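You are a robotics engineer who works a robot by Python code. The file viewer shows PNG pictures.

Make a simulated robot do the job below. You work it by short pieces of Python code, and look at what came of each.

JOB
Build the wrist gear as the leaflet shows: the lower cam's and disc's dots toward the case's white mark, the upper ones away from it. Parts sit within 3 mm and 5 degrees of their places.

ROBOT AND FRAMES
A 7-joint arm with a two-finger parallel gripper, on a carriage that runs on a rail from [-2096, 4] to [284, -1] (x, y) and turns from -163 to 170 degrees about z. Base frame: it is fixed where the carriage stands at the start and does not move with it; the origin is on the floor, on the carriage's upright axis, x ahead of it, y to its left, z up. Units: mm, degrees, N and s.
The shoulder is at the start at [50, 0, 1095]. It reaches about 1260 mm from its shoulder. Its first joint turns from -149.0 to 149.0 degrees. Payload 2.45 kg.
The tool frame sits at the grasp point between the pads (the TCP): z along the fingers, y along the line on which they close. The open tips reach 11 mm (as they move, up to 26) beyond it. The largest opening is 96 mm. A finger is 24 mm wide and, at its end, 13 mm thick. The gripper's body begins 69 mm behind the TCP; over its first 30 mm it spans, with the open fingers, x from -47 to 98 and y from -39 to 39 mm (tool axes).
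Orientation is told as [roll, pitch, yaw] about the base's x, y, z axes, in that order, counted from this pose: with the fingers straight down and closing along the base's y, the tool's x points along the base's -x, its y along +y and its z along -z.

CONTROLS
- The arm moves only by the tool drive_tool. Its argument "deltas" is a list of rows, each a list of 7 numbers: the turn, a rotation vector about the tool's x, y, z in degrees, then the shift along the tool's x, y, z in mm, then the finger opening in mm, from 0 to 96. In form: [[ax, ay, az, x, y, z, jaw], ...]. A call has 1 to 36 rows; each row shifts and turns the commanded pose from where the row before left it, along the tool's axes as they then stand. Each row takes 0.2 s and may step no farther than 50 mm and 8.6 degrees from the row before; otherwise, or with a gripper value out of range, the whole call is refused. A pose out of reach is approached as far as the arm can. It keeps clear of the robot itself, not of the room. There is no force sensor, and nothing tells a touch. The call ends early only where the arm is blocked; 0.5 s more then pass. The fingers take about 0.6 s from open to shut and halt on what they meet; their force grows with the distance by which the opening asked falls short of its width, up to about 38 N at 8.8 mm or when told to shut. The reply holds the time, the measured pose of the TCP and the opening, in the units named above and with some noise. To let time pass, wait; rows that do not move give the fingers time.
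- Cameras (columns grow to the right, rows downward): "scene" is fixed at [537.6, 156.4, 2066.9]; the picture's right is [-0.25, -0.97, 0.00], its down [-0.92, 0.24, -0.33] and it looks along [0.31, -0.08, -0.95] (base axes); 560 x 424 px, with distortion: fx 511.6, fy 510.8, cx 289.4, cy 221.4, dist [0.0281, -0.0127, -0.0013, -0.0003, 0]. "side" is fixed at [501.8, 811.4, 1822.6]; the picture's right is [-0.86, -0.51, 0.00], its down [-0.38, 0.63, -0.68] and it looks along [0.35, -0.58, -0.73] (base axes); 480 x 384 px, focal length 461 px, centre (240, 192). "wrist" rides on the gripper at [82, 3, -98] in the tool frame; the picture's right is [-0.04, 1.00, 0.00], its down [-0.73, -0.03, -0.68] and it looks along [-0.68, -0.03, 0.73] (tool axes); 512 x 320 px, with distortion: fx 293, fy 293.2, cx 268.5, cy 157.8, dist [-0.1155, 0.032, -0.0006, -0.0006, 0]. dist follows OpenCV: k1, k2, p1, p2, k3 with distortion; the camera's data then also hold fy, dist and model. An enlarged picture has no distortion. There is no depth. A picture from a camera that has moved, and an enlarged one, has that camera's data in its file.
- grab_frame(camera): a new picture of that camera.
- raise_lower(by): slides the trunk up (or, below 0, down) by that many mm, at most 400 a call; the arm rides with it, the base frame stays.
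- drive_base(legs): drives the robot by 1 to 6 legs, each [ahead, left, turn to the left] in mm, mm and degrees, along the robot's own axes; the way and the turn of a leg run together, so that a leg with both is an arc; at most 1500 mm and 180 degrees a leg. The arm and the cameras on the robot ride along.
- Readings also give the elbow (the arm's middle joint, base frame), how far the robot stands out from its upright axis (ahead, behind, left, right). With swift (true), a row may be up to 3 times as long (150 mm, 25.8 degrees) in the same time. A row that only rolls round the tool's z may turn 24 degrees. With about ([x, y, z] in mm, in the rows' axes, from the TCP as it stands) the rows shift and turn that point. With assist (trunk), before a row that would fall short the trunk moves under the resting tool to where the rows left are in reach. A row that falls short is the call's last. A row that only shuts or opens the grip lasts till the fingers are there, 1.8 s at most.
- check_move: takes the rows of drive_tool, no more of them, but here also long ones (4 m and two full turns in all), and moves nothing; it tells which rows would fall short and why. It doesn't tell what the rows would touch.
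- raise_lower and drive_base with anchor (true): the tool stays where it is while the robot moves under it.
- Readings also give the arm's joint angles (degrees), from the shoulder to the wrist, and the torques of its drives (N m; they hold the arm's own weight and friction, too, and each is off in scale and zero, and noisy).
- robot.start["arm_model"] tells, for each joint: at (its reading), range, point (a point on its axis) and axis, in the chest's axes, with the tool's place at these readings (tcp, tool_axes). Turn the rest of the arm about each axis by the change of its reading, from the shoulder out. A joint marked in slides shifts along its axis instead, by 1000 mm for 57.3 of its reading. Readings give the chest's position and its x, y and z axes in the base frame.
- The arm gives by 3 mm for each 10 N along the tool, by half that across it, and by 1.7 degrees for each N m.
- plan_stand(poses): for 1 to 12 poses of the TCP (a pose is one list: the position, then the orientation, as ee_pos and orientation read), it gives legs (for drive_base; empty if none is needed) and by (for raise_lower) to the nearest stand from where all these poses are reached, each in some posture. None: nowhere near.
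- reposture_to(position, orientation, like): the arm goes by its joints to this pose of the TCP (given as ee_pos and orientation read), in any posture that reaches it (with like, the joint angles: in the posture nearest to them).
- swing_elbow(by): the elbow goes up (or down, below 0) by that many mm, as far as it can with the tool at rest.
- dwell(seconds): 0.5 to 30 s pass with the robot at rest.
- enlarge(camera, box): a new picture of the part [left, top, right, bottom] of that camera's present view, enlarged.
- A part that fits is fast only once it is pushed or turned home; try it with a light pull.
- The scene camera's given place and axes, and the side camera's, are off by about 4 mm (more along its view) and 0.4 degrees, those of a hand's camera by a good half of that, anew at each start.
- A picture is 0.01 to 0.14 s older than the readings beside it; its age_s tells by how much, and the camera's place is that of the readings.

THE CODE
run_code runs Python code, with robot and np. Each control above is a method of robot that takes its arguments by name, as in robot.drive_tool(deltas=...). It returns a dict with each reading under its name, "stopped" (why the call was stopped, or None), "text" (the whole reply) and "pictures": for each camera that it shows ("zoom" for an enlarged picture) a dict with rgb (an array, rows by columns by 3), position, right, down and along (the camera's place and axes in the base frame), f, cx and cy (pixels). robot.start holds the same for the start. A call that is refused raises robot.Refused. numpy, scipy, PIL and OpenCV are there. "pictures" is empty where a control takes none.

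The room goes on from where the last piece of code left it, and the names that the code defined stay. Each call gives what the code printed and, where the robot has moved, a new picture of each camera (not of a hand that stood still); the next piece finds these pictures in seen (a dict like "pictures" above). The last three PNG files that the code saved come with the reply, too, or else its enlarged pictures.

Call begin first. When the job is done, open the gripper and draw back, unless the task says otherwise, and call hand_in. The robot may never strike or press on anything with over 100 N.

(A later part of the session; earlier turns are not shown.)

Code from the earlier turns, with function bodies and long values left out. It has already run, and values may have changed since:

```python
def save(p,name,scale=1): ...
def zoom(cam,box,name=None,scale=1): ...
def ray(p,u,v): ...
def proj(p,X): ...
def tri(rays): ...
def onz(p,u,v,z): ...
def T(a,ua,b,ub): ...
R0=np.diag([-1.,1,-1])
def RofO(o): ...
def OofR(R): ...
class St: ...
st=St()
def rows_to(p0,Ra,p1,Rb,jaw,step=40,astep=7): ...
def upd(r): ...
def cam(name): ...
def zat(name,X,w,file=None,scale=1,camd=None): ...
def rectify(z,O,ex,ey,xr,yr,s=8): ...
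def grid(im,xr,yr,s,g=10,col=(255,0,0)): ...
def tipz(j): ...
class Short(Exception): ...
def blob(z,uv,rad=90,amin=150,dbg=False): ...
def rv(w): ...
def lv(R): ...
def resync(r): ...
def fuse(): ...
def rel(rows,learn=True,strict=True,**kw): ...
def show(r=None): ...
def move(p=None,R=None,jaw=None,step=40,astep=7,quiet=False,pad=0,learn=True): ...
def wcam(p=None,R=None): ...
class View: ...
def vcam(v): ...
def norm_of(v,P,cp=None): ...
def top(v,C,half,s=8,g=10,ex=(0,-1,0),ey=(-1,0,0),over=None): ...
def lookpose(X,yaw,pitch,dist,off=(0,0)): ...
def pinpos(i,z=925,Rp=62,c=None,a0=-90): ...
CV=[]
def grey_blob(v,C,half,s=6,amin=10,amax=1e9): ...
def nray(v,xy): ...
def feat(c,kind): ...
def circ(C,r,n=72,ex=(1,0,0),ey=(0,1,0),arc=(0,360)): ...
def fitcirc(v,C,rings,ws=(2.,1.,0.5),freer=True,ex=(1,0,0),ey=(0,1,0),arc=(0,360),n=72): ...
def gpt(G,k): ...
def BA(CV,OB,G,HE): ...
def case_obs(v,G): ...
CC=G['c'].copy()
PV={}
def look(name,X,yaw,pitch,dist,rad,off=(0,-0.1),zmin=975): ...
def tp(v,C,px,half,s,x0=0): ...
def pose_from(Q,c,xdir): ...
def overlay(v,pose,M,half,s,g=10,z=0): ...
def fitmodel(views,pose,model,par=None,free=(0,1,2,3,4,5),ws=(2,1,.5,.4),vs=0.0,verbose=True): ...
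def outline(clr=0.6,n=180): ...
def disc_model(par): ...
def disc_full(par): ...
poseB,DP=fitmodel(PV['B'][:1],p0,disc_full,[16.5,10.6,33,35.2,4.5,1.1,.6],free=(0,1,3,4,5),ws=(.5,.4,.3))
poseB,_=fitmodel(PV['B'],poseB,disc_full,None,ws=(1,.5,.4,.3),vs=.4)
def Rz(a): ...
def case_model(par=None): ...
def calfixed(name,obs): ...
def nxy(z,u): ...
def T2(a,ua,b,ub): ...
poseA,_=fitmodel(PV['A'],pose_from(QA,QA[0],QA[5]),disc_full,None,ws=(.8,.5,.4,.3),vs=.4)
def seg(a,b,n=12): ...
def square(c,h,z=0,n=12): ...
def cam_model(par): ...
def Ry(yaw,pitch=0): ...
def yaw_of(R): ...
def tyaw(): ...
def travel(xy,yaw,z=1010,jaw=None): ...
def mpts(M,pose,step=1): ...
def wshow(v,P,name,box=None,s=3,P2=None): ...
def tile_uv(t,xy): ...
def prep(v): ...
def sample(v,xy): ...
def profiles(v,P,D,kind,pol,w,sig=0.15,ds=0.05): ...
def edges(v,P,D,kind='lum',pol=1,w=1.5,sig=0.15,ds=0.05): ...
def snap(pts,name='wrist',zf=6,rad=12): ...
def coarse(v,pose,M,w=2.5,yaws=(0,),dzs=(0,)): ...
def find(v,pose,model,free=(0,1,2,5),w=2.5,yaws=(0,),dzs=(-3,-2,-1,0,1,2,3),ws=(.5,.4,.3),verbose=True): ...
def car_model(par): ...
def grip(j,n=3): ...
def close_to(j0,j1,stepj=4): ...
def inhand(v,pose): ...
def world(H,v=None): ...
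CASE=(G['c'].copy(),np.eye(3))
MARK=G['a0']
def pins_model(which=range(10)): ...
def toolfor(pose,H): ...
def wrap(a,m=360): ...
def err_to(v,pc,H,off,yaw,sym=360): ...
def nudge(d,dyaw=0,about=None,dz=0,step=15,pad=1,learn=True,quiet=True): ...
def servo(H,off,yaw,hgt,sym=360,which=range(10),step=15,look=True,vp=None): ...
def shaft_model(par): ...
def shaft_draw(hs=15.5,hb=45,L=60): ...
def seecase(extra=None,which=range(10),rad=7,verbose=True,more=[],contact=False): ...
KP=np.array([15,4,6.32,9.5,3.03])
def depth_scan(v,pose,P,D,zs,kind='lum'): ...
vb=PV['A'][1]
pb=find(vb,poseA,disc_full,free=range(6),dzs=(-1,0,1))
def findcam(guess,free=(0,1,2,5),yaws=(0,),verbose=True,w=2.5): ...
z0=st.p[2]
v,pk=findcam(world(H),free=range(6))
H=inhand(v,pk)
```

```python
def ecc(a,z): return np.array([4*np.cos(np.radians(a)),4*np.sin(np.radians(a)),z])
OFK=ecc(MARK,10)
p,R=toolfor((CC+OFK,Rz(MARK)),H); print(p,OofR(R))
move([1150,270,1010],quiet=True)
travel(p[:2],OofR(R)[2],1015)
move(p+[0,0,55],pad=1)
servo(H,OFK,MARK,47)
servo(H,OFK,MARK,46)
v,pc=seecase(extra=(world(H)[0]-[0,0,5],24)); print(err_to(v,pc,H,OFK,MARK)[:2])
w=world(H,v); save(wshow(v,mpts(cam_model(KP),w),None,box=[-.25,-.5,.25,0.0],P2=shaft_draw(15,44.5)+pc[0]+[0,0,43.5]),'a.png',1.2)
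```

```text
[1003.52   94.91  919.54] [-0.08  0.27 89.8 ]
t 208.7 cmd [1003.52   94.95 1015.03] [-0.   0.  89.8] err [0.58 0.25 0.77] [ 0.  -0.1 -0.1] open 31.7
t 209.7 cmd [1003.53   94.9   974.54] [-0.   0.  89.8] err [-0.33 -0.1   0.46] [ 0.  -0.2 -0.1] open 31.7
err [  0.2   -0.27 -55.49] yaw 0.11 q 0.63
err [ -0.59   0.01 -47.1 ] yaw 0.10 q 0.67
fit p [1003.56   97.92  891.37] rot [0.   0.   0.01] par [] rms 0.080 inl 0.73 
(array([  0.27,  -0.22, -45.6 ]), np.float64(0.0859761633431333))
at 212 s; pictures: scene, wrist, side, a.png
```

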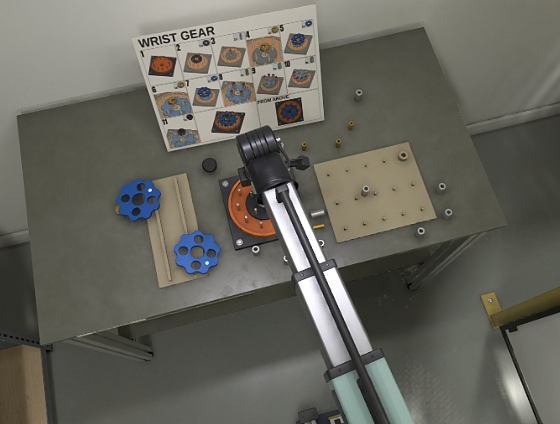

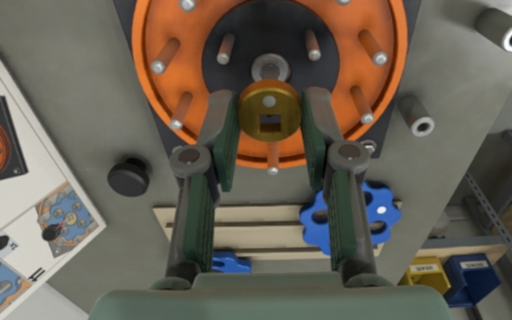

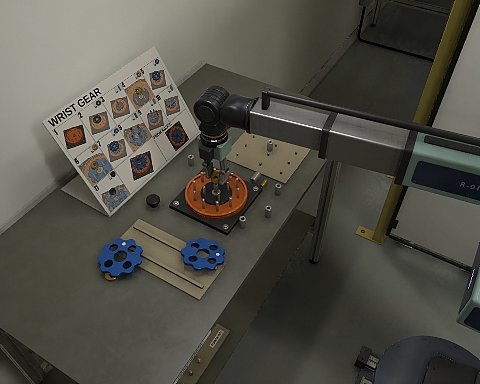

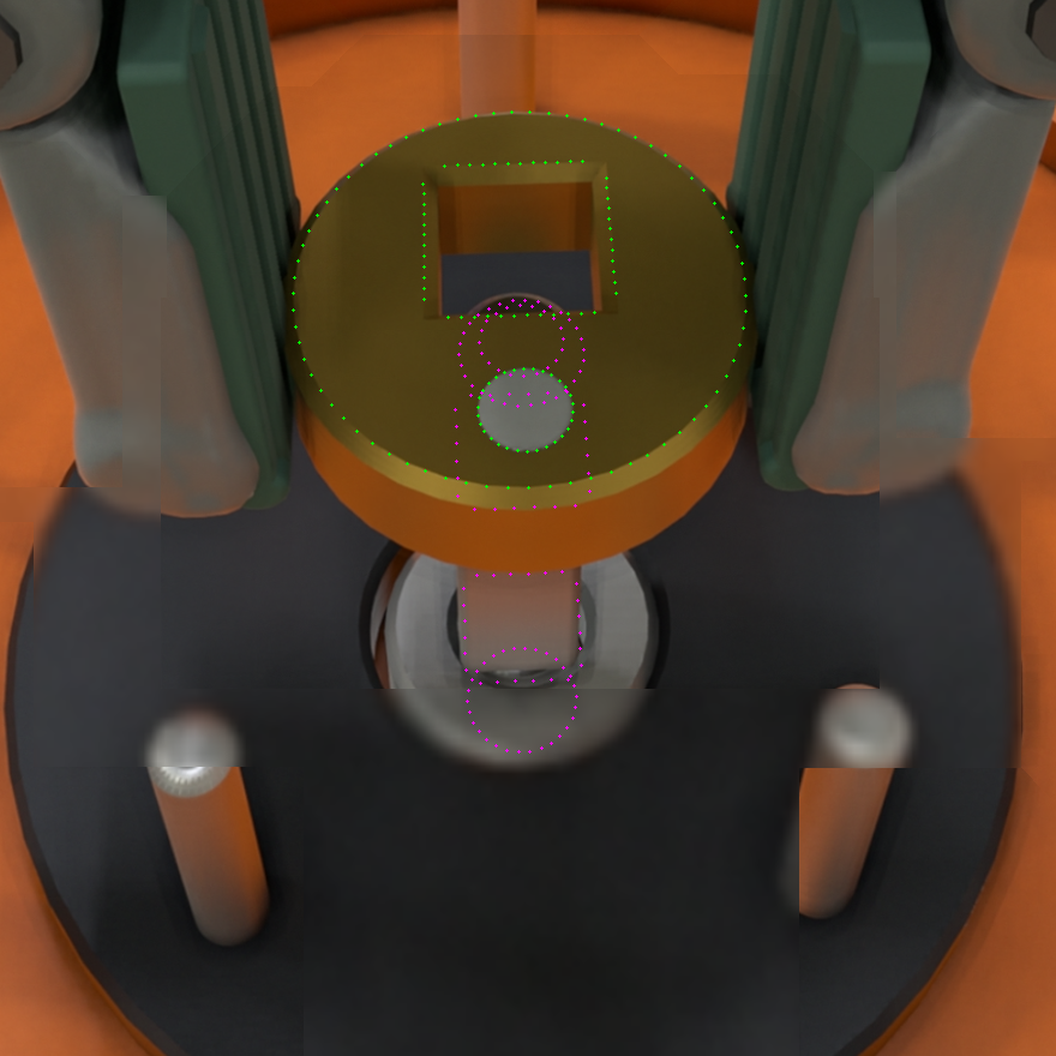

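```python
def descend(H,off,yaw,hs,sym=360,which=range(10),vp=None,step=3,tol=1.8):
    prev=None
    for h in list(hs)+[None]:
        v,pc=vp or seecase(which=which,verbose=False); vp=None
        e,dy,w=err_to(v,pc,H,off,yaw,sym)
        if fitmodel.q<0.25 or (prev is not None and -e[2]-prev>tol):
            print('HELD UP or bad fit',e,fitmodel.q); show(); return False,v,pc
        servo(H,off,yaw,h,sym,which,step,vp=(v,pc)); prev=h
    return True,v,pc
ok,v,pc=descend(H,OFK+[.25,.1,0],MARK,[39,32,26,12,2],vp=(v,pc))
v,pk=findcam(world(H),free=range(6)); print(inhand(v,pk)[0])
save(wshow(v,mpts(cam_model(KP),pk),None,box=[-.4,-.5,.4,.1]),'b.png')
```

```text
err [  0.52  -0.12 -45.6 ] yaw 0.09 q 0.73
err [  0.14   0.03 -39.25] yaw 0.11 q 0.71
err [ -0.04   0.02 -31.7 ] yaw 0.08 q 0.69
err [  0.09   0.17 -26.2 ] yaw 0.10 q 0.73
err [ -0.16   0.09 -12.81] yaw 0.11 q 0.68
err [ 0.01  0.16 -1.48] yaw 0.09 q 0.72
fit p [1003.96   94.05  903.04] rot [  0.29   0.51 -90.32] par [] rms 0.097 inl 0.88 
[ 0.77 -0.06 17.58]
at 219 s; pictures: scene, wrist, side, b.png
```

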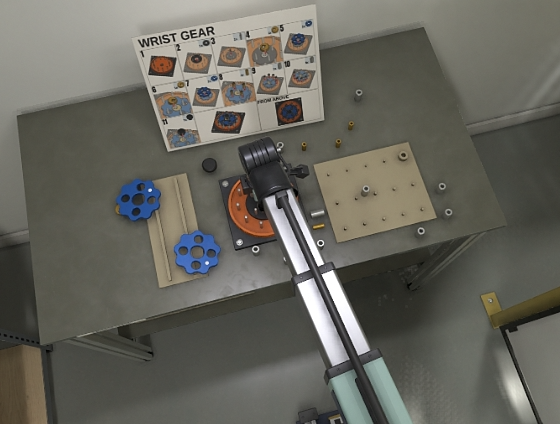

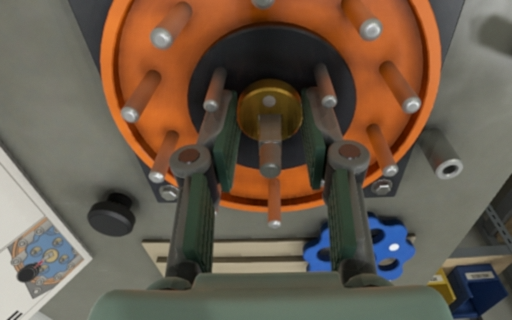

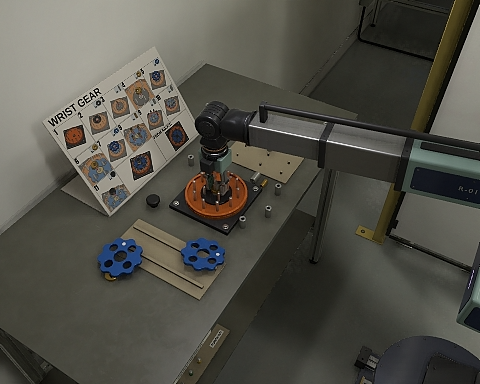

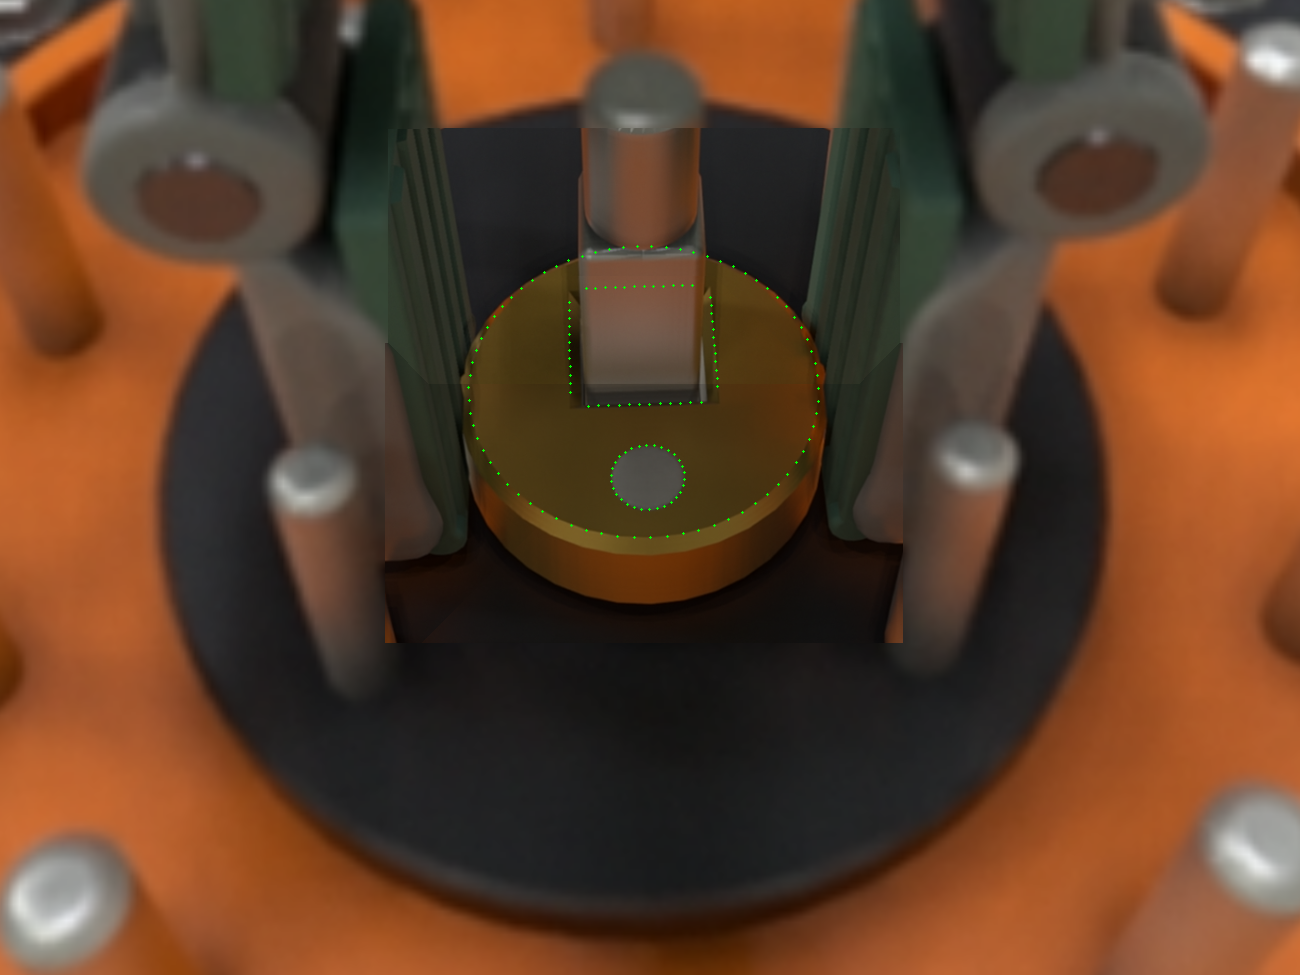

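```python
nudge([0,0],dz=-2.2,learn=False); servo(H,OFK,MARK,None)
close_to(29,39,3); move(st.p+[0,0,45],step=10); move(st.p+[0,-20,15],jaw=96,pad=2)
v,pc=seecase(extra=(CC+[0,0,10],24)); pk=find(v,(pc[0]+OFK,Rz(MARK)),cam_model,free=(0,1,2,5)); print('cam rel',pk[0]-pc[0],yaw_of(pk[1])-yaw_of(pc[1]))
save(wshow(v,mpts(cam_model(KP),pk),None),'b.png',1.5)
# finger clearance to case pins for the nine possible lobe grips (disc frame, dot along +x)
pins=np.array([[62*np.cos(a)-4,62*np.sin(a)] for a in np.radians(np.arange(0,360,36))])
def rectd(q,x0,x1,y0,y1,rr=2.):
    dx=np.maximum(np.maximum(x0+rr-q[:,0],q[:,0]-x1+rr),0); dy=np.maximum(np.maximum(y0+rr-q[:,1],q[:,1]-y1+rr),0); return np.hypot(dx,dy)-rr
for lobe in range(20,181,40):
    q=pins@Rz(lobe)[:2,:2]; q[:,1]=np.abs(q[:,1]); out=[]
    for xc in (35,37,38,39,40,41,43):
        out.append((xc,round(rectd(q,xc-13,xc+13,41,54).min()-4,1),round(rectd(q,xc-13,xc+13,43,56).min()-4,1)))
    print(lobe,[(a,float(b),float(c)) for a,b,c in out])
P,N=outline(0.8,1800); m=(P[:,0]<-20)&(P[:,1]>30); print([(x,round(float(P[m][np.abs(P[m][:,0]-x).argmin(),1]),2)) for x in range(-22,-44,-1)])
```

```text
err [-0.18  0.11  0.25] yaw 0.09 q 0.72
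grip 39 -> 38.6
t 222.8 cmd [1003.89   94.8   963.45] [-0.03 -0.02 89.81] err [ 0.61 -1.    0.25] [ 0.08 -0.07 -0.11] open 38.6
t 223.9 cmd [1003.91   74.8   978.44] [-0.04 -0.02 89.81] err [1.39 0.7  0.26] [ 0.08 -0.16 -0.11] open 96.1
fit p [1003.39   98.43  891.57] rot [ 0.    0.   -0.01] par [] rms 0.064 inl 0.96 
fit p [1003.75   94.3   901.1 ] rot [  0.     0.   -90.47] par [] rms 0.058 inl 0.94 
cam rel [ 0.36 -4.13  9.53] -90.46345404550406
20 [(35, -6.0, -6.0), (37, -6.0, -6.0), (38, -6.0, -6.0), (39, -6.0, -6.0), (40, -6.0, -6.0), (41, -6.0, -6.0), (43, -6.0, -6.0)]
60 [(35, -6.0, -6.0), (37, -6.0, -6.0), (38, -6.0, -6.0), (39, -6.0, -6.0), (40, -6.0, -6.0), (41, -6.0, -6.0), (43, -6.0, -6.0)]
100 [(35, -6.0, -6.0), (37, -6.0, -6.0), (38, -6.0, -6.0), (39, -6.0, -6.0), (40, -6.0, -6.0), (41, -6.0, -6.0), (43, -6.0, -6.0)]
140 [(35, -3.1, -5.1), (37, -3.4, -5.1), (38, -4.3, -4.8), (39, -5.2, -4.1), (40, -5.4, -3.4), (41, -5.4, -3.4), (43, -5.4, -3.4)]
180 [(35, 1.0, -1.0), (37, 1.5, -0.3), (38, 2.0, 0.3), (39, 1.8, 0.9), (40, 1.3, 1.7), (41, 0.9, 2.5), (43, 0.6, 2.6)]
[(-22, 43.48), (-23, 42.39), (-24, 41.74), (-25, 41.2), (-26, 40.79), (-27, 40.51), (-28, 40.33), (-29, 40.24), (-30, 40.2), (-31, 40.22), (-32, 40.29), (-33, 40.37), (-34, 40.42), (-35, 40.39), (-36, 40.28), (-37, 40.07), (-38, 39.73), (-39, 39.32), (-40, 38.8), (-41, 38.04), (-42, 37.28), (-43, 36.12)]
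at 224 s; pictures: scene, wrist, side, b.png
```

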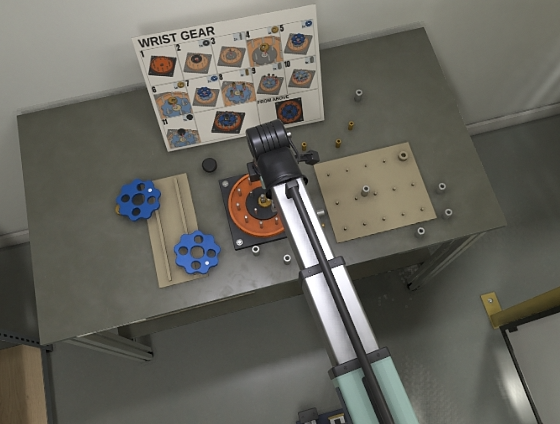

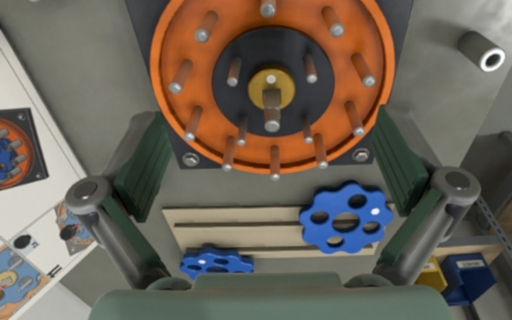

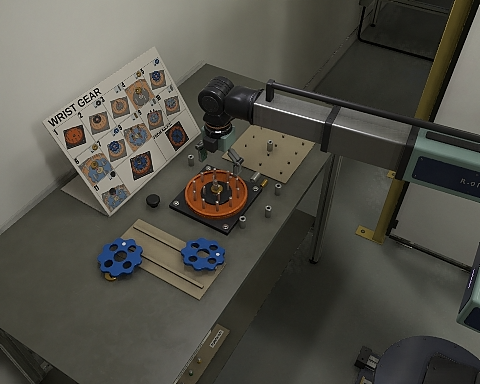

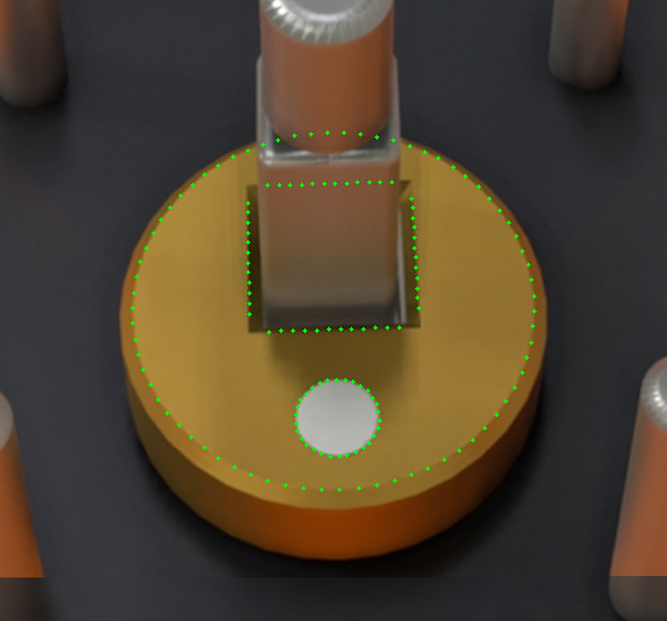

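```python
def finddisc(guess,free=range(6),verbose=True,dzs=(-1.5,0,1.5),w=2.5,yaws=(0,)):
    v=snap([guess[0]],rad=60); return v,find(v,guess,disc_full,free=free,dzs=dzs,w=w,verbose=verbose,yaws=yaws)
def disc_grasp(pd,up=0,tip=-12.5,xc=39):
    return pd[0]+pd[1]@np.array([-xc,0,tip+tipz(81)+up]),pd[1]@R0
p,R=disc_grasp(poseA,35); print(p,OofR(R))
travel(p[:2],OofR(R)[2],1015,jaw=92)
move(p,R,pad=1)
v,pd=finddisc(poseA); print(inhand(v,pd)[0])
move(*disc_grasp(pd,12),step=10,pad=1)
v,pd=finddisc(pd); print(inhand(v,pd)[0])
move(*disc_grasp(pd,0),step=5,pad=1)
v,pd=finddisc(pd); print(inhand(v,pd)[0],OofR(inhand(v,pd)[1].T))
save(wshow(v,mpts(disc_full(DP),pd),None,box=[-.6,-.45,.6,.3]),'a.png')
```

```text
[1078.61  432.53  919.15] [ -1.14  -2.24 -64.8 ]
t 230.6 cmd [1078.65  432.52 1015.03] [  0.    -0.   -64.81] err [ 0.35 -0.32  0.77] [-0.4  -0.07 -0.09] open 91.6
t 231.9 cmd [1078.68  432.49  919.2 ] [ -1.13  -2.24 -64.81] err [ 0.52 -0.79  0.5 ] [ 0.23 -0.14 -0.18] open 91.6
fit p [1093.99  395.1   882.23] rot [ -1.18  -2.38 -64.76] par [] rms 0.081 inl 0.93 
[-38.94  -1.32  38.47]
t 232.9 cmd [1077.44  431.1   897.32] [ -1.17  -2.38 -64.76] err [ 0.96 -0.1   0.68] [-0.16  0.06 -0.14] open 91.6
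fit p [1094.32  394.85  881.76] rot [ -1.09  -2.44 -64.67] par [] rms 0.086 inl 0.91 
[-39.28   0.27  17.27]
t 233.9 cmd [1077.65  430.28  884.79] [ -1.09  -2.45 -64.68] err [-0.25 -0.38  0.91] [-0.14  0.17 -0.23] open 91.6
fit p [1094.78  394.85  881.15] rot [ -1.05  -2.44 -64.64] par [] rms 0.091 inl 0.89 
[-39.16   0.55   5.34] [-0.2  -0.04 -0.2 ]
at 234 s; pictures: scene, wrist, side, a.png
```

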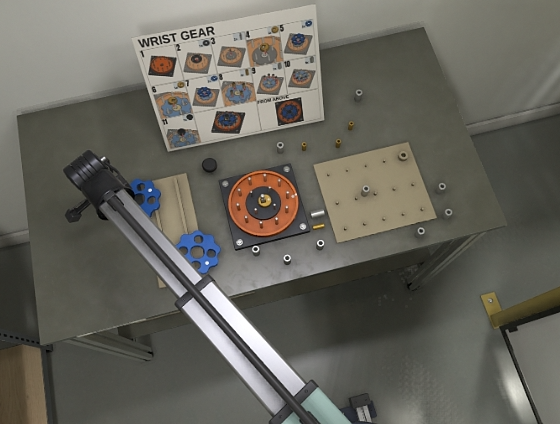

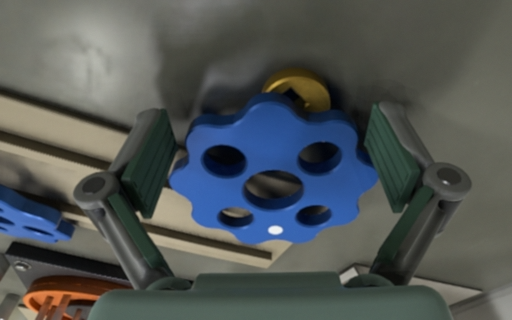

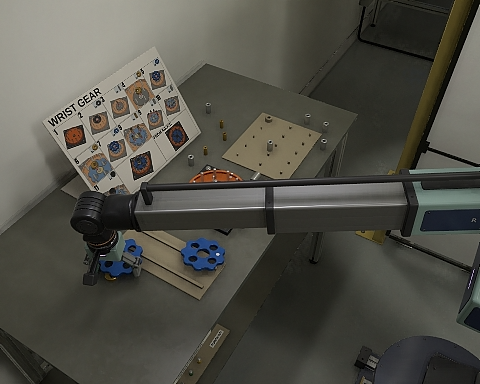

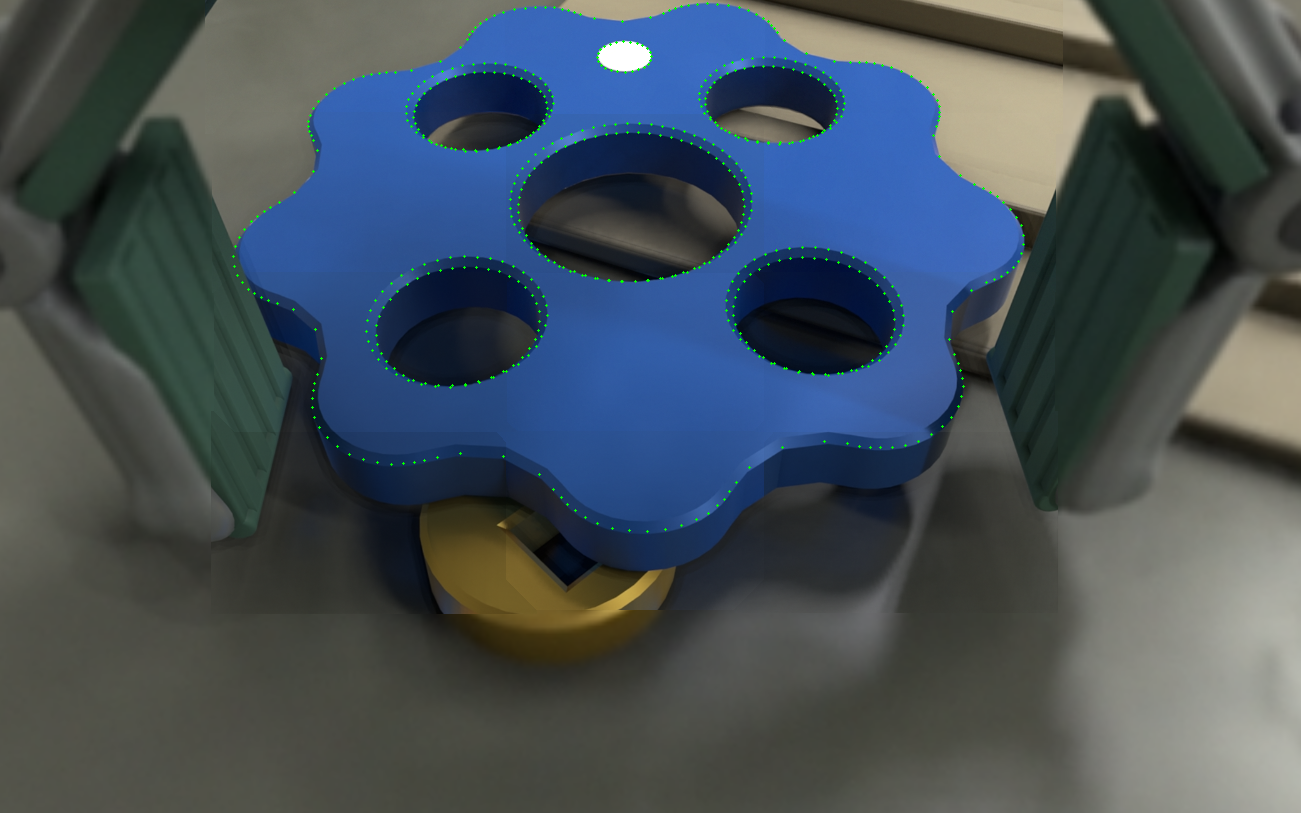

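```python
def ph(v,pd): 
    h=inhand(v,pd); print('in hand',h[0],OofR(h[1].T),'open',v.open); return h
nudge(st.R@np.array([0,.5,0]),dz=-.4)
close_to(90,70,2)
v,pd=finddisc(pd); H=ph(v,pd)
move(st.p+[0,0,5],step=2.5,pad=1)
v,pd=finddisc(world(H)); H=ph(v,pd)
r=robot.dwell(seconds=5)
v,pd=finddisc(world(H)); H=ph(v,pd)
save(wshow(v,mpts(disc_full(DP),pd),None,box=[-.6,-.45,.6,.3]),'a.png')
```

```text
grip 70 -> 82.4
fit p [1094.81  394.87  881.38] rot [ -1.05  -2.49 -64.46] par [] rms 0.090 inl 0.84 
in hand [-39.18  -0.03   4.75] [-0.21  0.01 -0.24] open 82.4
t 238.1 cmd [1078.11  430.49  889.41] [ -1.09  -2.45 -64.67] err [-0.21 -0.19 -0.21] [-0.04  0.21  0.06] open 82.4
fit p [1094.84  394.91  886.32] rot [ -1.08  -2.41 -64.4 ] par [] rms 0.090 inl 0.85 
in hand [-39.16  -0.03   4.75] [-0.18 -0.   -0.22] open 82.4
fit p [1094.86  394.86  886.23] rot [ -1.07  -2.23 -64.4 ] par [] rms 0.092 inl 0.85 
in hand [-39.2   -0.03   4.84] [-0.19 -0.18 -0.22] open 82.4
at 243 s; pictures: scene, wrist, side, a.png
```

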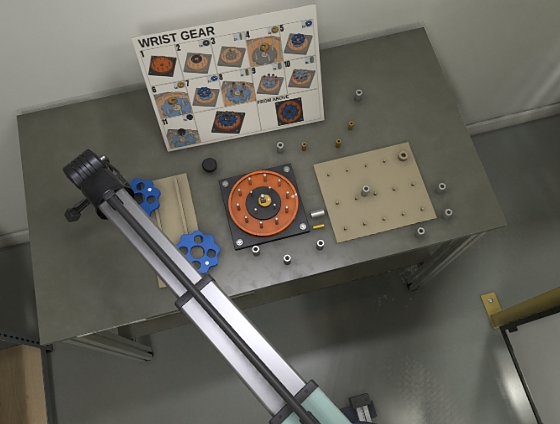

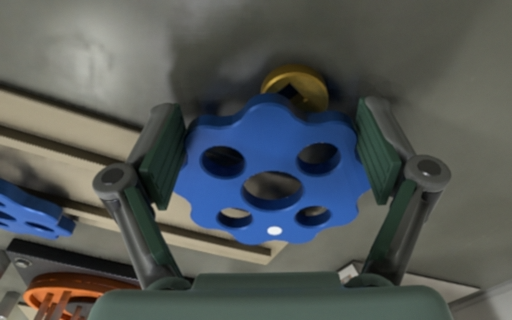

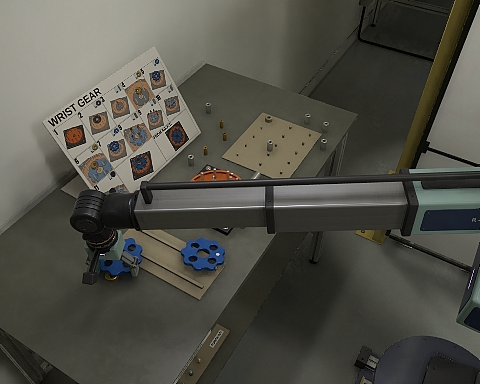

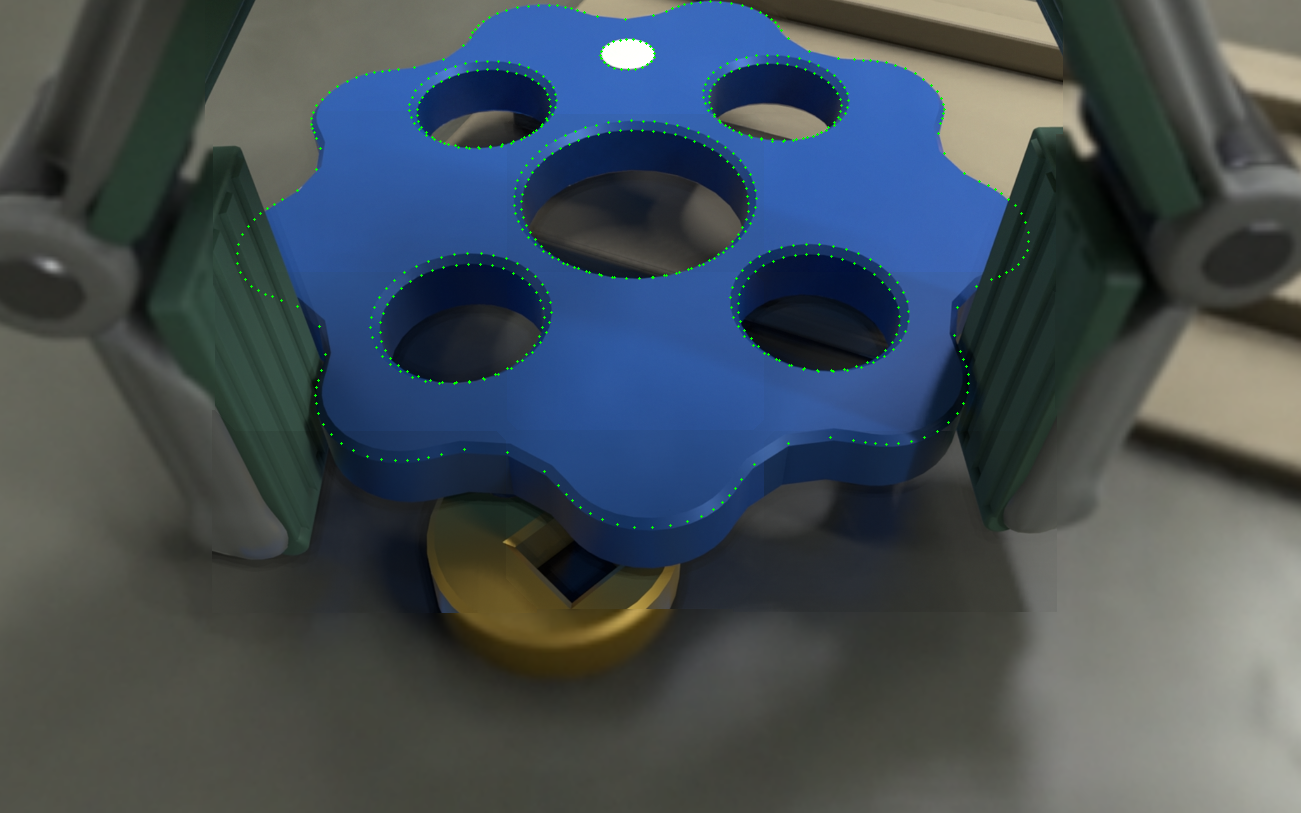

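```python
def rim_model(par):
    ri,ro,z=par if len(par) else RP
    return [(*circ([0,0,z],ri,120),'lum',0),(*circ([0,0,z],ro,120),'grey',-1)]
_,RP=fitmodel([CV[4],CV[6],CV[13],CV[11]],CASE,rim_model,[80,86,0],free=(0,1),ws=(1,.6,.4),vs=.4)
OFD=np.array([0.3,-4.1,9.6])
p,R=toolfor((CC+OFD,Rz(MARK)),H); print(p,OofR(R))
move(st.p+[0,0,25],step=10,quiet=True); move([st.p[0],st.p[1],990],Ry(tyaw()),step=25,quiet=True)
move([p[0],p[1],990],R,step=30,astep=4); st.yaw=tyaw()
move(p+[0,0,50],step=20,pad=1)
def seeboth(verbose=True):
    v,pc=seecase(extra=(world(H)[0],60),verbose=verbose); q=fitmodel.q
    pd=find(v,world(H,v),disc_full,free=range(6),dzs=(-1,0,1),w=1.5,verbose=verbose); fitmodel.q=q
    return v,pc,pd
v,pc,pd=seeboth(); H=ph(v,pd); print(err_to(v,pc,H,OFD,MARK)[:2])
save(wshow(v,mpts(disc_full(DP),pd),None,box=[-.7,-.58,.7,.3],P2=mpts(pins_model()()+rim_model(RP),pc)),'a.png')
```

```text
fit p [1003.25   98.01  891.47] rot [0. 0. 0.] par [80.27 86.47 -2.01] rms 0.056 inl 0.87 [-0.38 -0.04  0.14  0.07  0.39  0.51  0.23 -0.17 -0.33  0.05 -0.14 -0.26]
[1004.24  133.4   905.78] [ -0.19  -0.18 -90.4 ]
t 248.2 cmd [1004.28  133.42  990.  ] [ -0.19  -0.19 -90.39] err [ 0.42  1.38 -1.5 ] [-0.11  0.21  0.19] open 82.4
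t 249.2 cmd [1004.26  133.4   955.79] [ -0.19  -0.19 -90.39] err [ 0.74 -0.3  -0.09] [-0.11  0.21  0.19] open 82.4
fit p [1003.62   98.32  892.  ] rot [ 0.    0.   -0.06] par [] rms 0.101 inl 0.49 
fit p [1004.01   94.32  951.14] rot [ -0.16   0.16 -90.02] par [] rms 0.098 inl 0.82 
in hand [-39.06  -0.05   4.83] [-0.19 -0.43 -0.23] open 82.4
(array([ -0.1 ,  -0.09, -49.55]), np.float64(-0.21213733387665457))
at 249 s; pictures: scene, wrist, side, a.png
```

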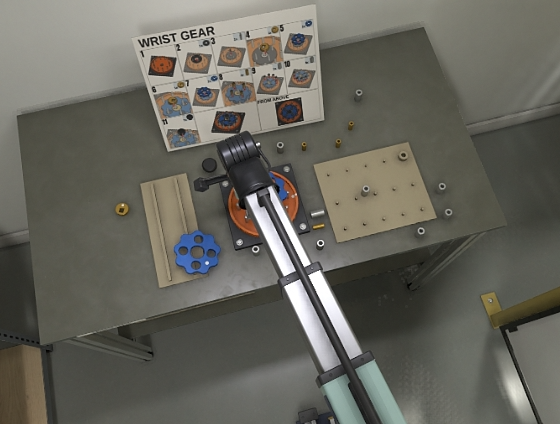

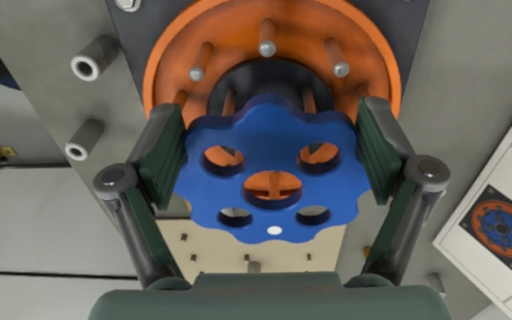

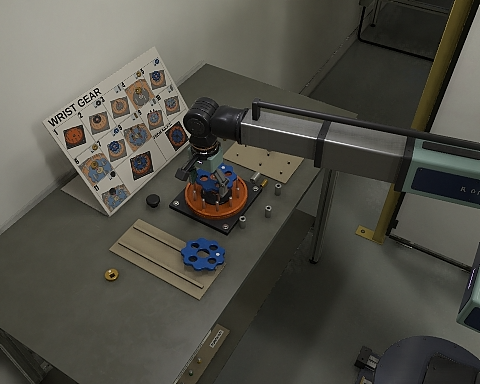

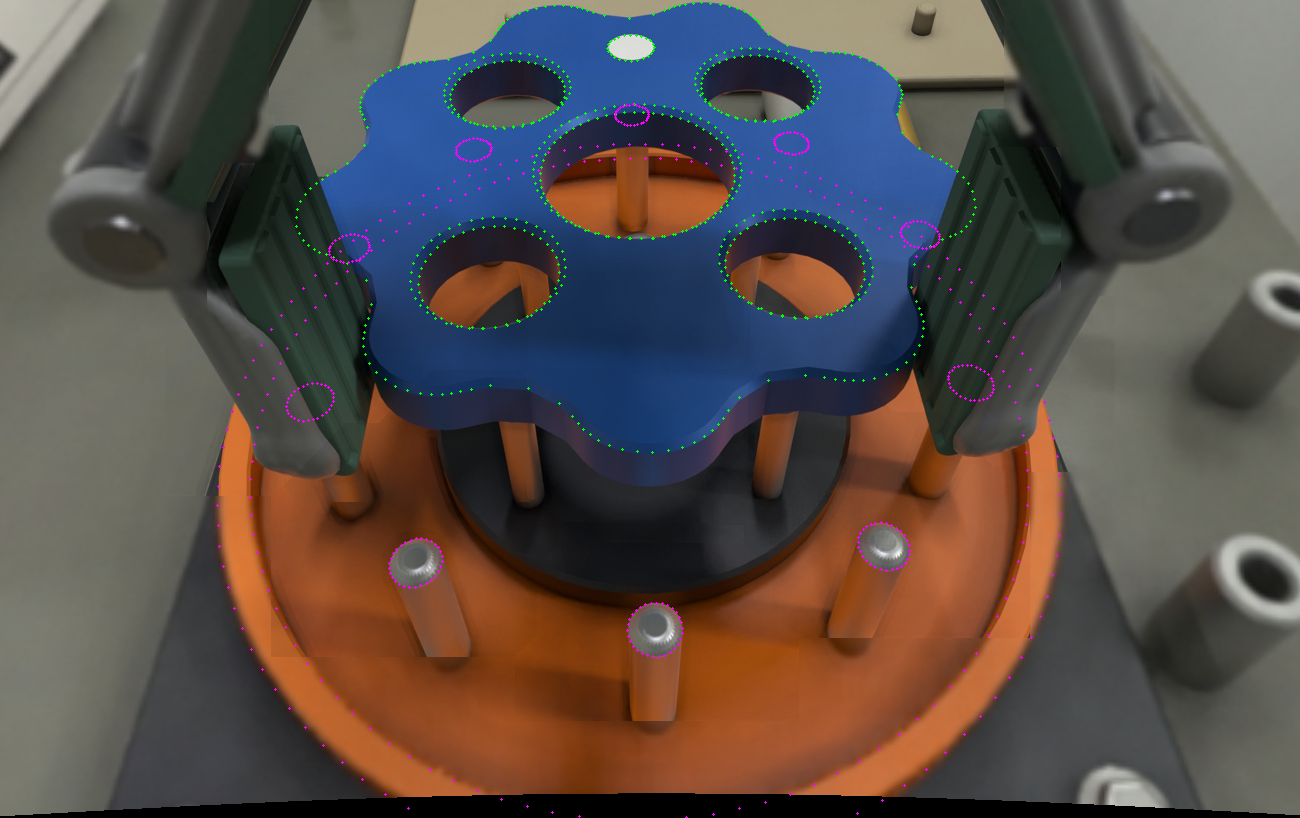

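```python
ok,v,pc=descend(H,OFD,MARK,[34,27],vp=(v,pc),step=4)
v,pc,pd=seeboth(); H=ph(v,pd); print(err_to(v,pc,H,OFD,MARK)[:2])
save(wshow(v,mpts(disc_full(DP),pd),None,box=[-.7,-.58,.7,.3],P2=mpts(pins_model()(),pc)),'a.png')
if ok:
    ok,v,pc=descend(H,OFD,MARK,[13],vp=(v,pc),step=3)
    v,pc,pd=seeboth(); H=ph(v,pd); print(err_to(v,pc,H,OFD,MARK)[:2])
    save(wshow(v,mpts(disc_full(DP),pd),None,box=[-.7,-.58,.7,.3],P2=mpts(pins_model()(),pc)),'b.png')
```

```text
err [ -0.1   -0.09 -49.55] yaw -0.21 q 0.49
err [ -0.45   0.38 -34.89] yaw -0.23 q 0.51
err [  0.13  -0.06 -27.12] yaw -0.25 q 0.60
fit p [1003.37   98.64  890.95] rot [ 0.    0.   -0.08] par [] rms 0.116 inl 0.61 
fit p [1003.51   94.5   927.57] rot [ -0.18   0.28 -90.02] par [] rms 0.102 inl 0.90 
in hand [-39.16  -0.04   4.92] [-0.17 -0.55 -0.23] open 82.4
(array([  0.15,   0.04, -27.02]), np.float64(-0.23702516410313024))
err [  0.15   0.04 -27.02] yaw -0.24 q 0.61
err [ -0.15  -0.11 -13.33] yaw -0.21 q 0.71
fit p [1003.21   98.5   890.68] rot [ 0.    0.   -0.05] par [] rms 0.103 inl 0.68 
fit p [1003.67   94.5   913.57] rot [ -0.17   0.27 -90.03] par [] rms 0.102 inl 0.88 
in hand [-39.17  -0.03   4.94] [-0.18 -0.55 -0.22] open 82.4
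(array([ -0.16,  -0.1 , -13.29]), np.float64(-0.19885034852913464))
at 254 s; pictures: scene, wrist, side, a.png, b.png
```

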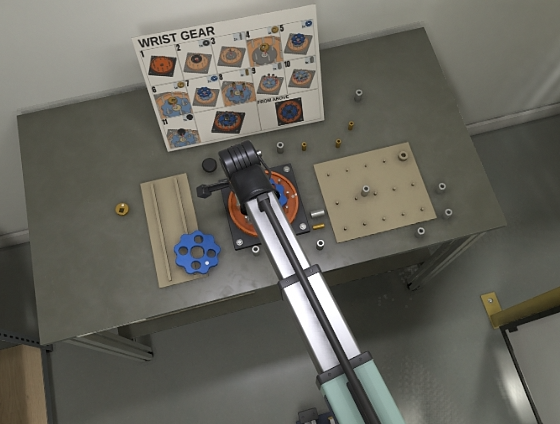

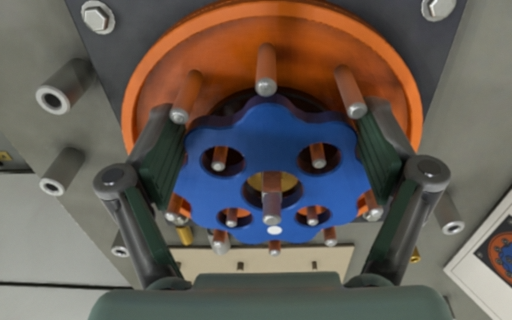

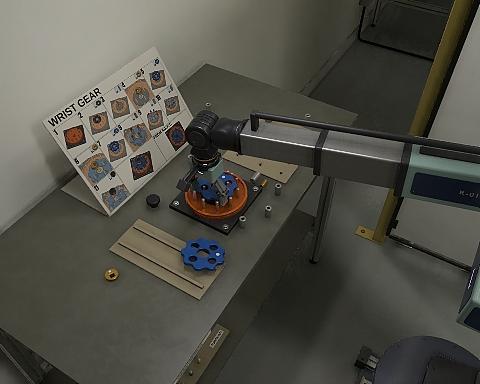

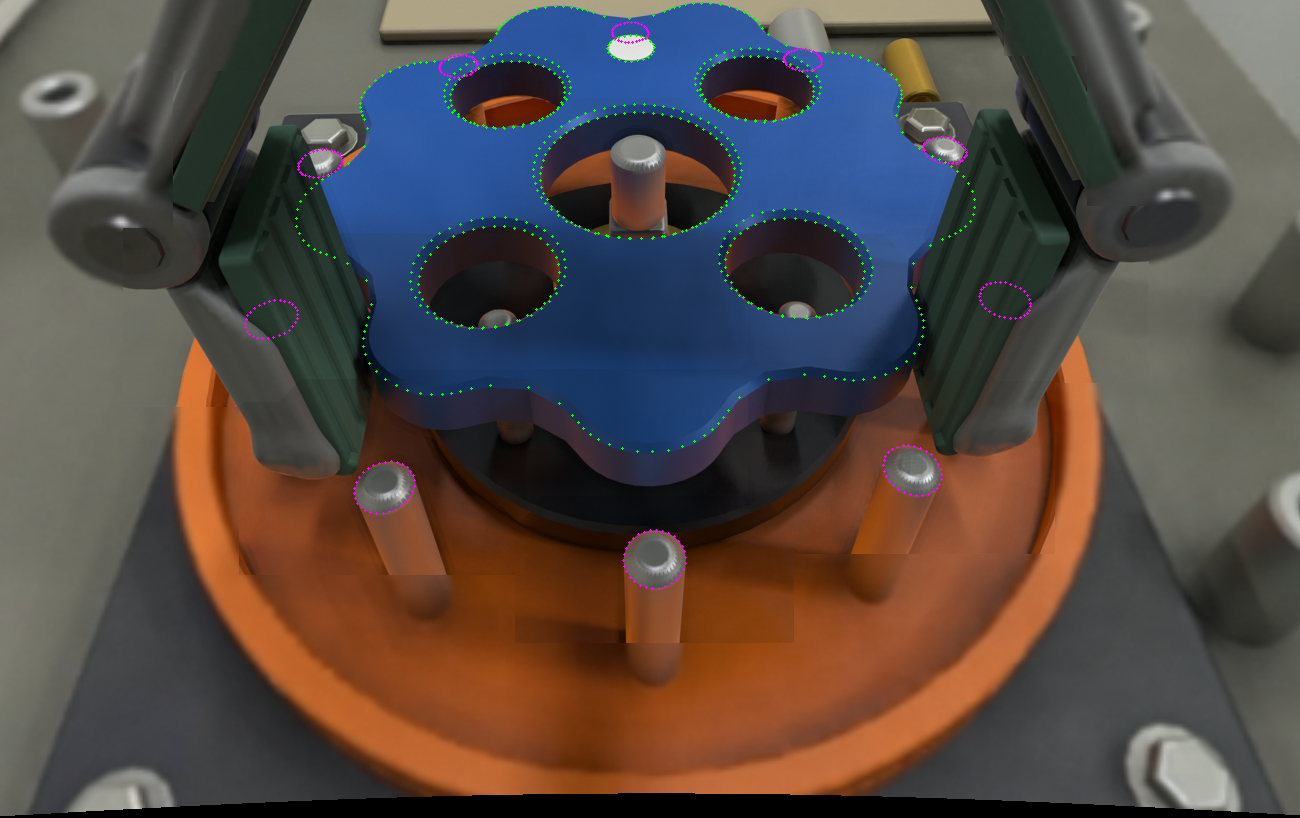

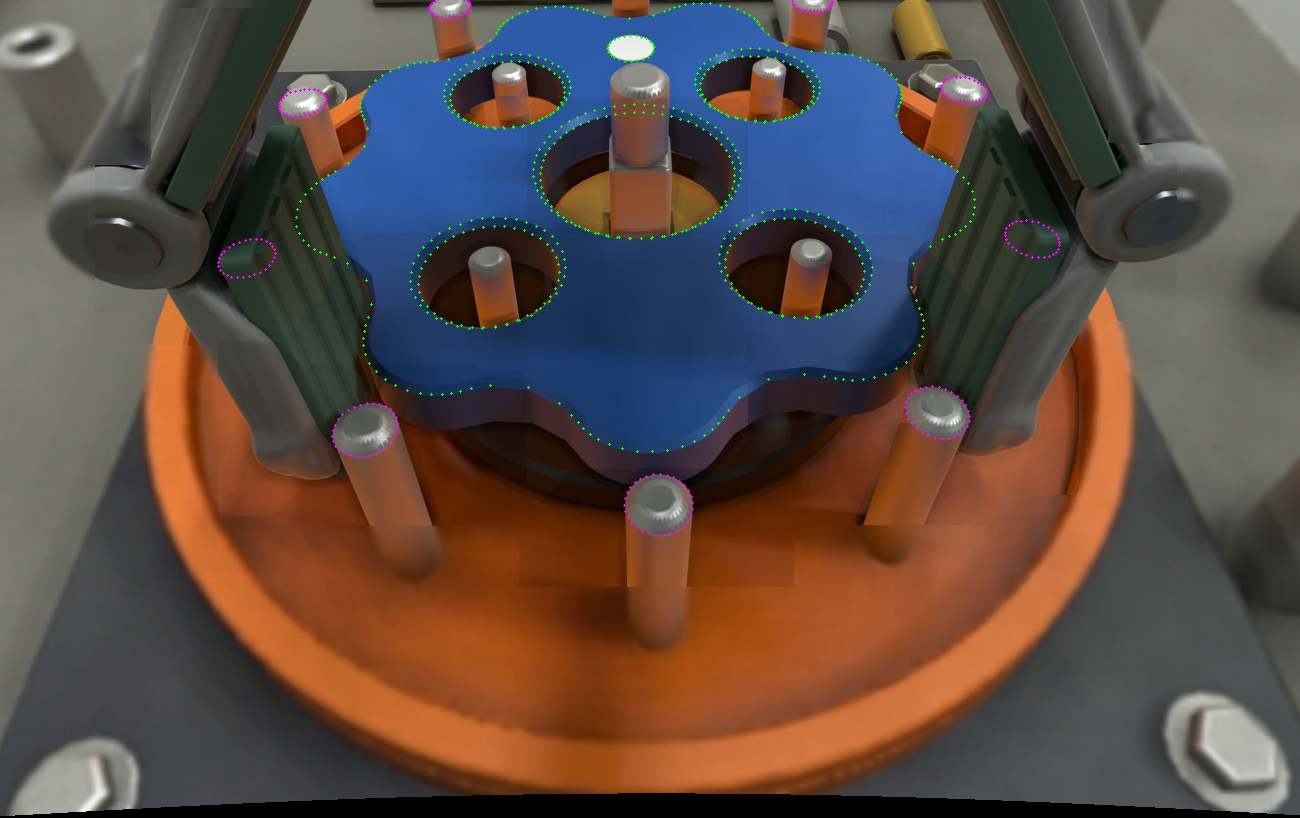

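```python
ok,v,pc=descend(H,OFD,MARK,[7,2,0.2],vp=(v,pc),step=2)
v,pc,pd=seeboth(); H=ph(v,pd); print(err_to(v,pc,H,OFD,MARK)[:2])
save(wshow(v,mpts(disc_full(DP),pd),None,box=[-.7,-.58,.7,.3],P2=mpts(pins_model()(),pc)),'b.png')
```

```text
err [ -0.16  -0.1  -13.29] yaw -0.20 q 0.68
err [ 0.26 -0.28 -6.79] yaw -0.21 q 0.71
err [ 0.07 -0.28 -1.56] yaw -0.20 q 0.62
err [ 0.15  0.57 -0.56] yaw -0.18 q 0.62
fit p [1003.69   98.48  891.08] rot [ 0.    0.   -0.02] par [] rms 0.107 inl 0.64 
fit p [1003.86   93.76  901.19] rot [ -0.14   0.25 -90.  ] par [] rms 0.104 inl 0.80 
in hand [-39.22  -0.02   5.  ] [-0.21 -0.53 -0.25] open 82.4
(array([ 0.13,  0.62, -0.51]), np.float64(-0.195212483356471))
at 258 s; pictures: scene, wrist, side, b.png
```

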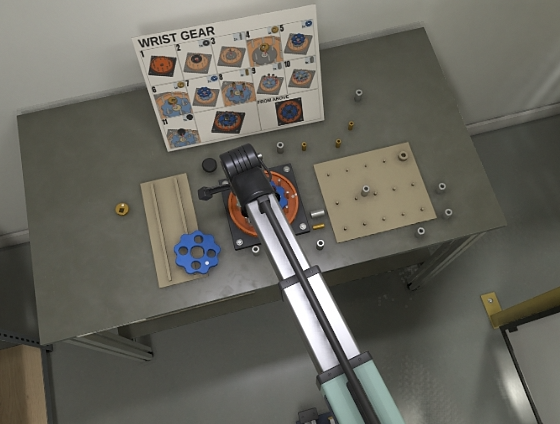

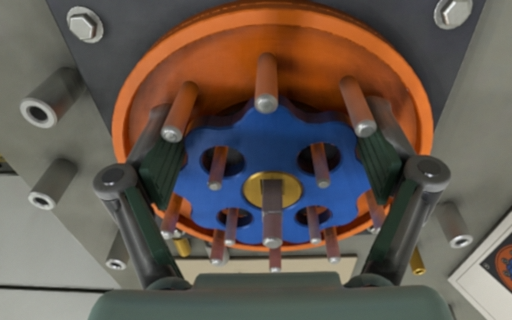

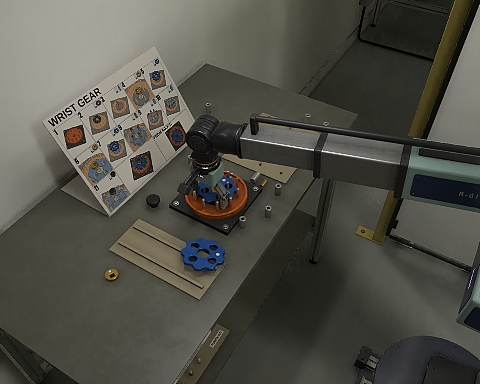

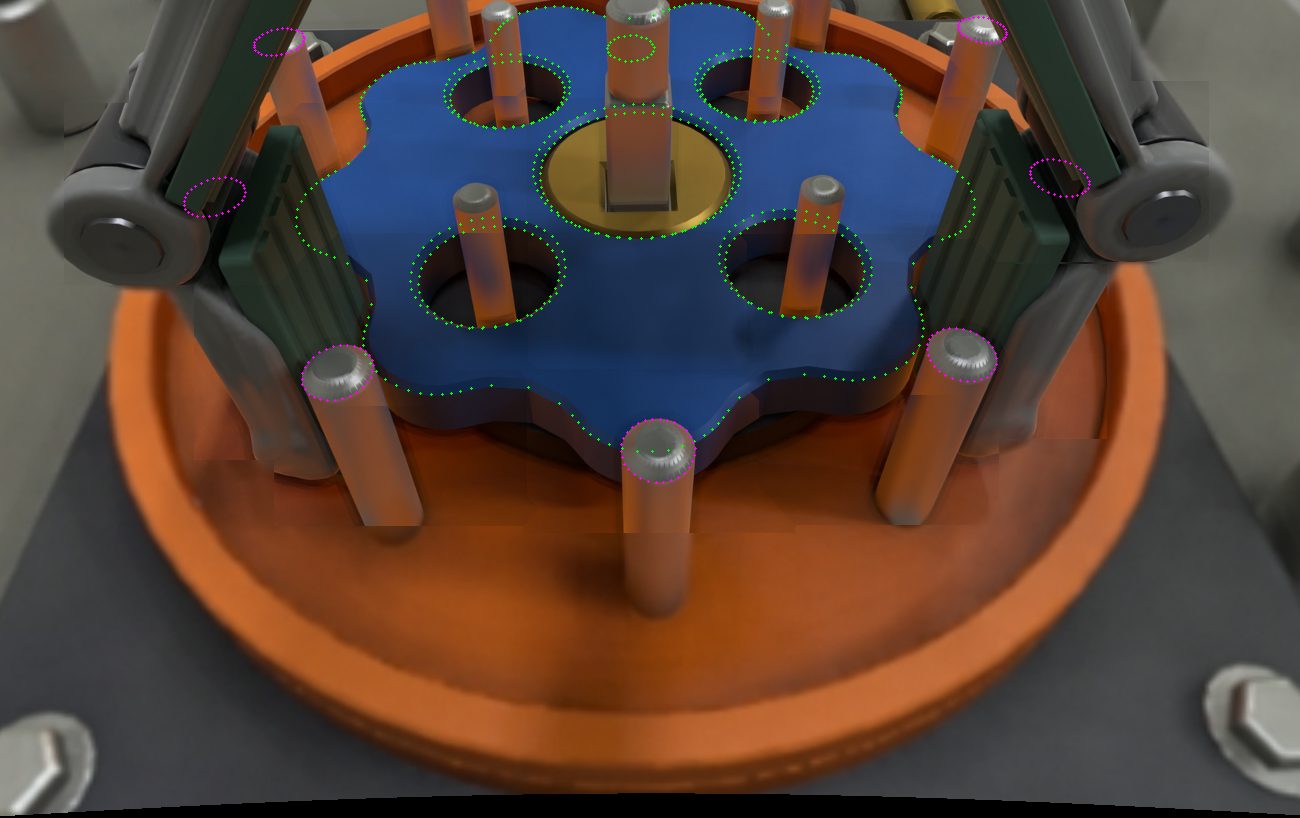

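```python
nudge([0,.6],dz=-.3,learn=False)
rel([[0,0,0,0,0,0,j] for j in (76,81,85.5,85.5,85.5,85.5)]); print(st.last['opening'])
nudge([0,.8]); nudge([0,0],dz=8,step=2)
def checkdisc(off,yaw,name=None):
    v,pc=seecase(extra=(CC+off,60),verbose=False); pd=find(v,(pc[0]+off,Rz(yaw)),disc_full,free=range(6),dzs=(-1.5,0,1.5),w=2)
    print('disc rel',pd[0]-pc[0],'yaw',wrap(yaw_of(pd[1])-yaw_of(pc[1])-yaw))
    if name: save(wshow(v,mpts(disc_full(DP),pd),None),name)
    return v,pc,pd
v,pc,pd=checkdisc(OFD,MARK)
if abs(pd[0][2]-pc[0][2]-9.6)<1 and fitmodel.q>.5:
    nudge([0,0],dz=30,step=5); move(st.p+[0,10,25],Ry(-90),jaw=96,pad=2)
    v,pc,pd=checkdisc(OFD,MARK,'a.png')
```

```text
85.3
fit p [1004.1    94.    901.43] rot [  0.14  -0.15 -90.03] par [] rms 0.097 inl 0.82 
disc rel [ 0.44 -4.28  9.57] yaw 0.2180829750784028
t 264.7 cmd [1004.12  144.38  968.69] [ -0.   0. -90.] err [ 0.18 -1.48 -0.69] [ 0.1 -0.  -0. ] open 96.0
fit p [1004.02   94.1   901.35] rot [  0.07   0.   -90.16] par [] rms 0.081 inl 0.91 
disc rel [ 0.44 -4.28  9.41] yaw 0.17861670891932135
at 265 s; pictures: scene, wrist, side, a.png
```

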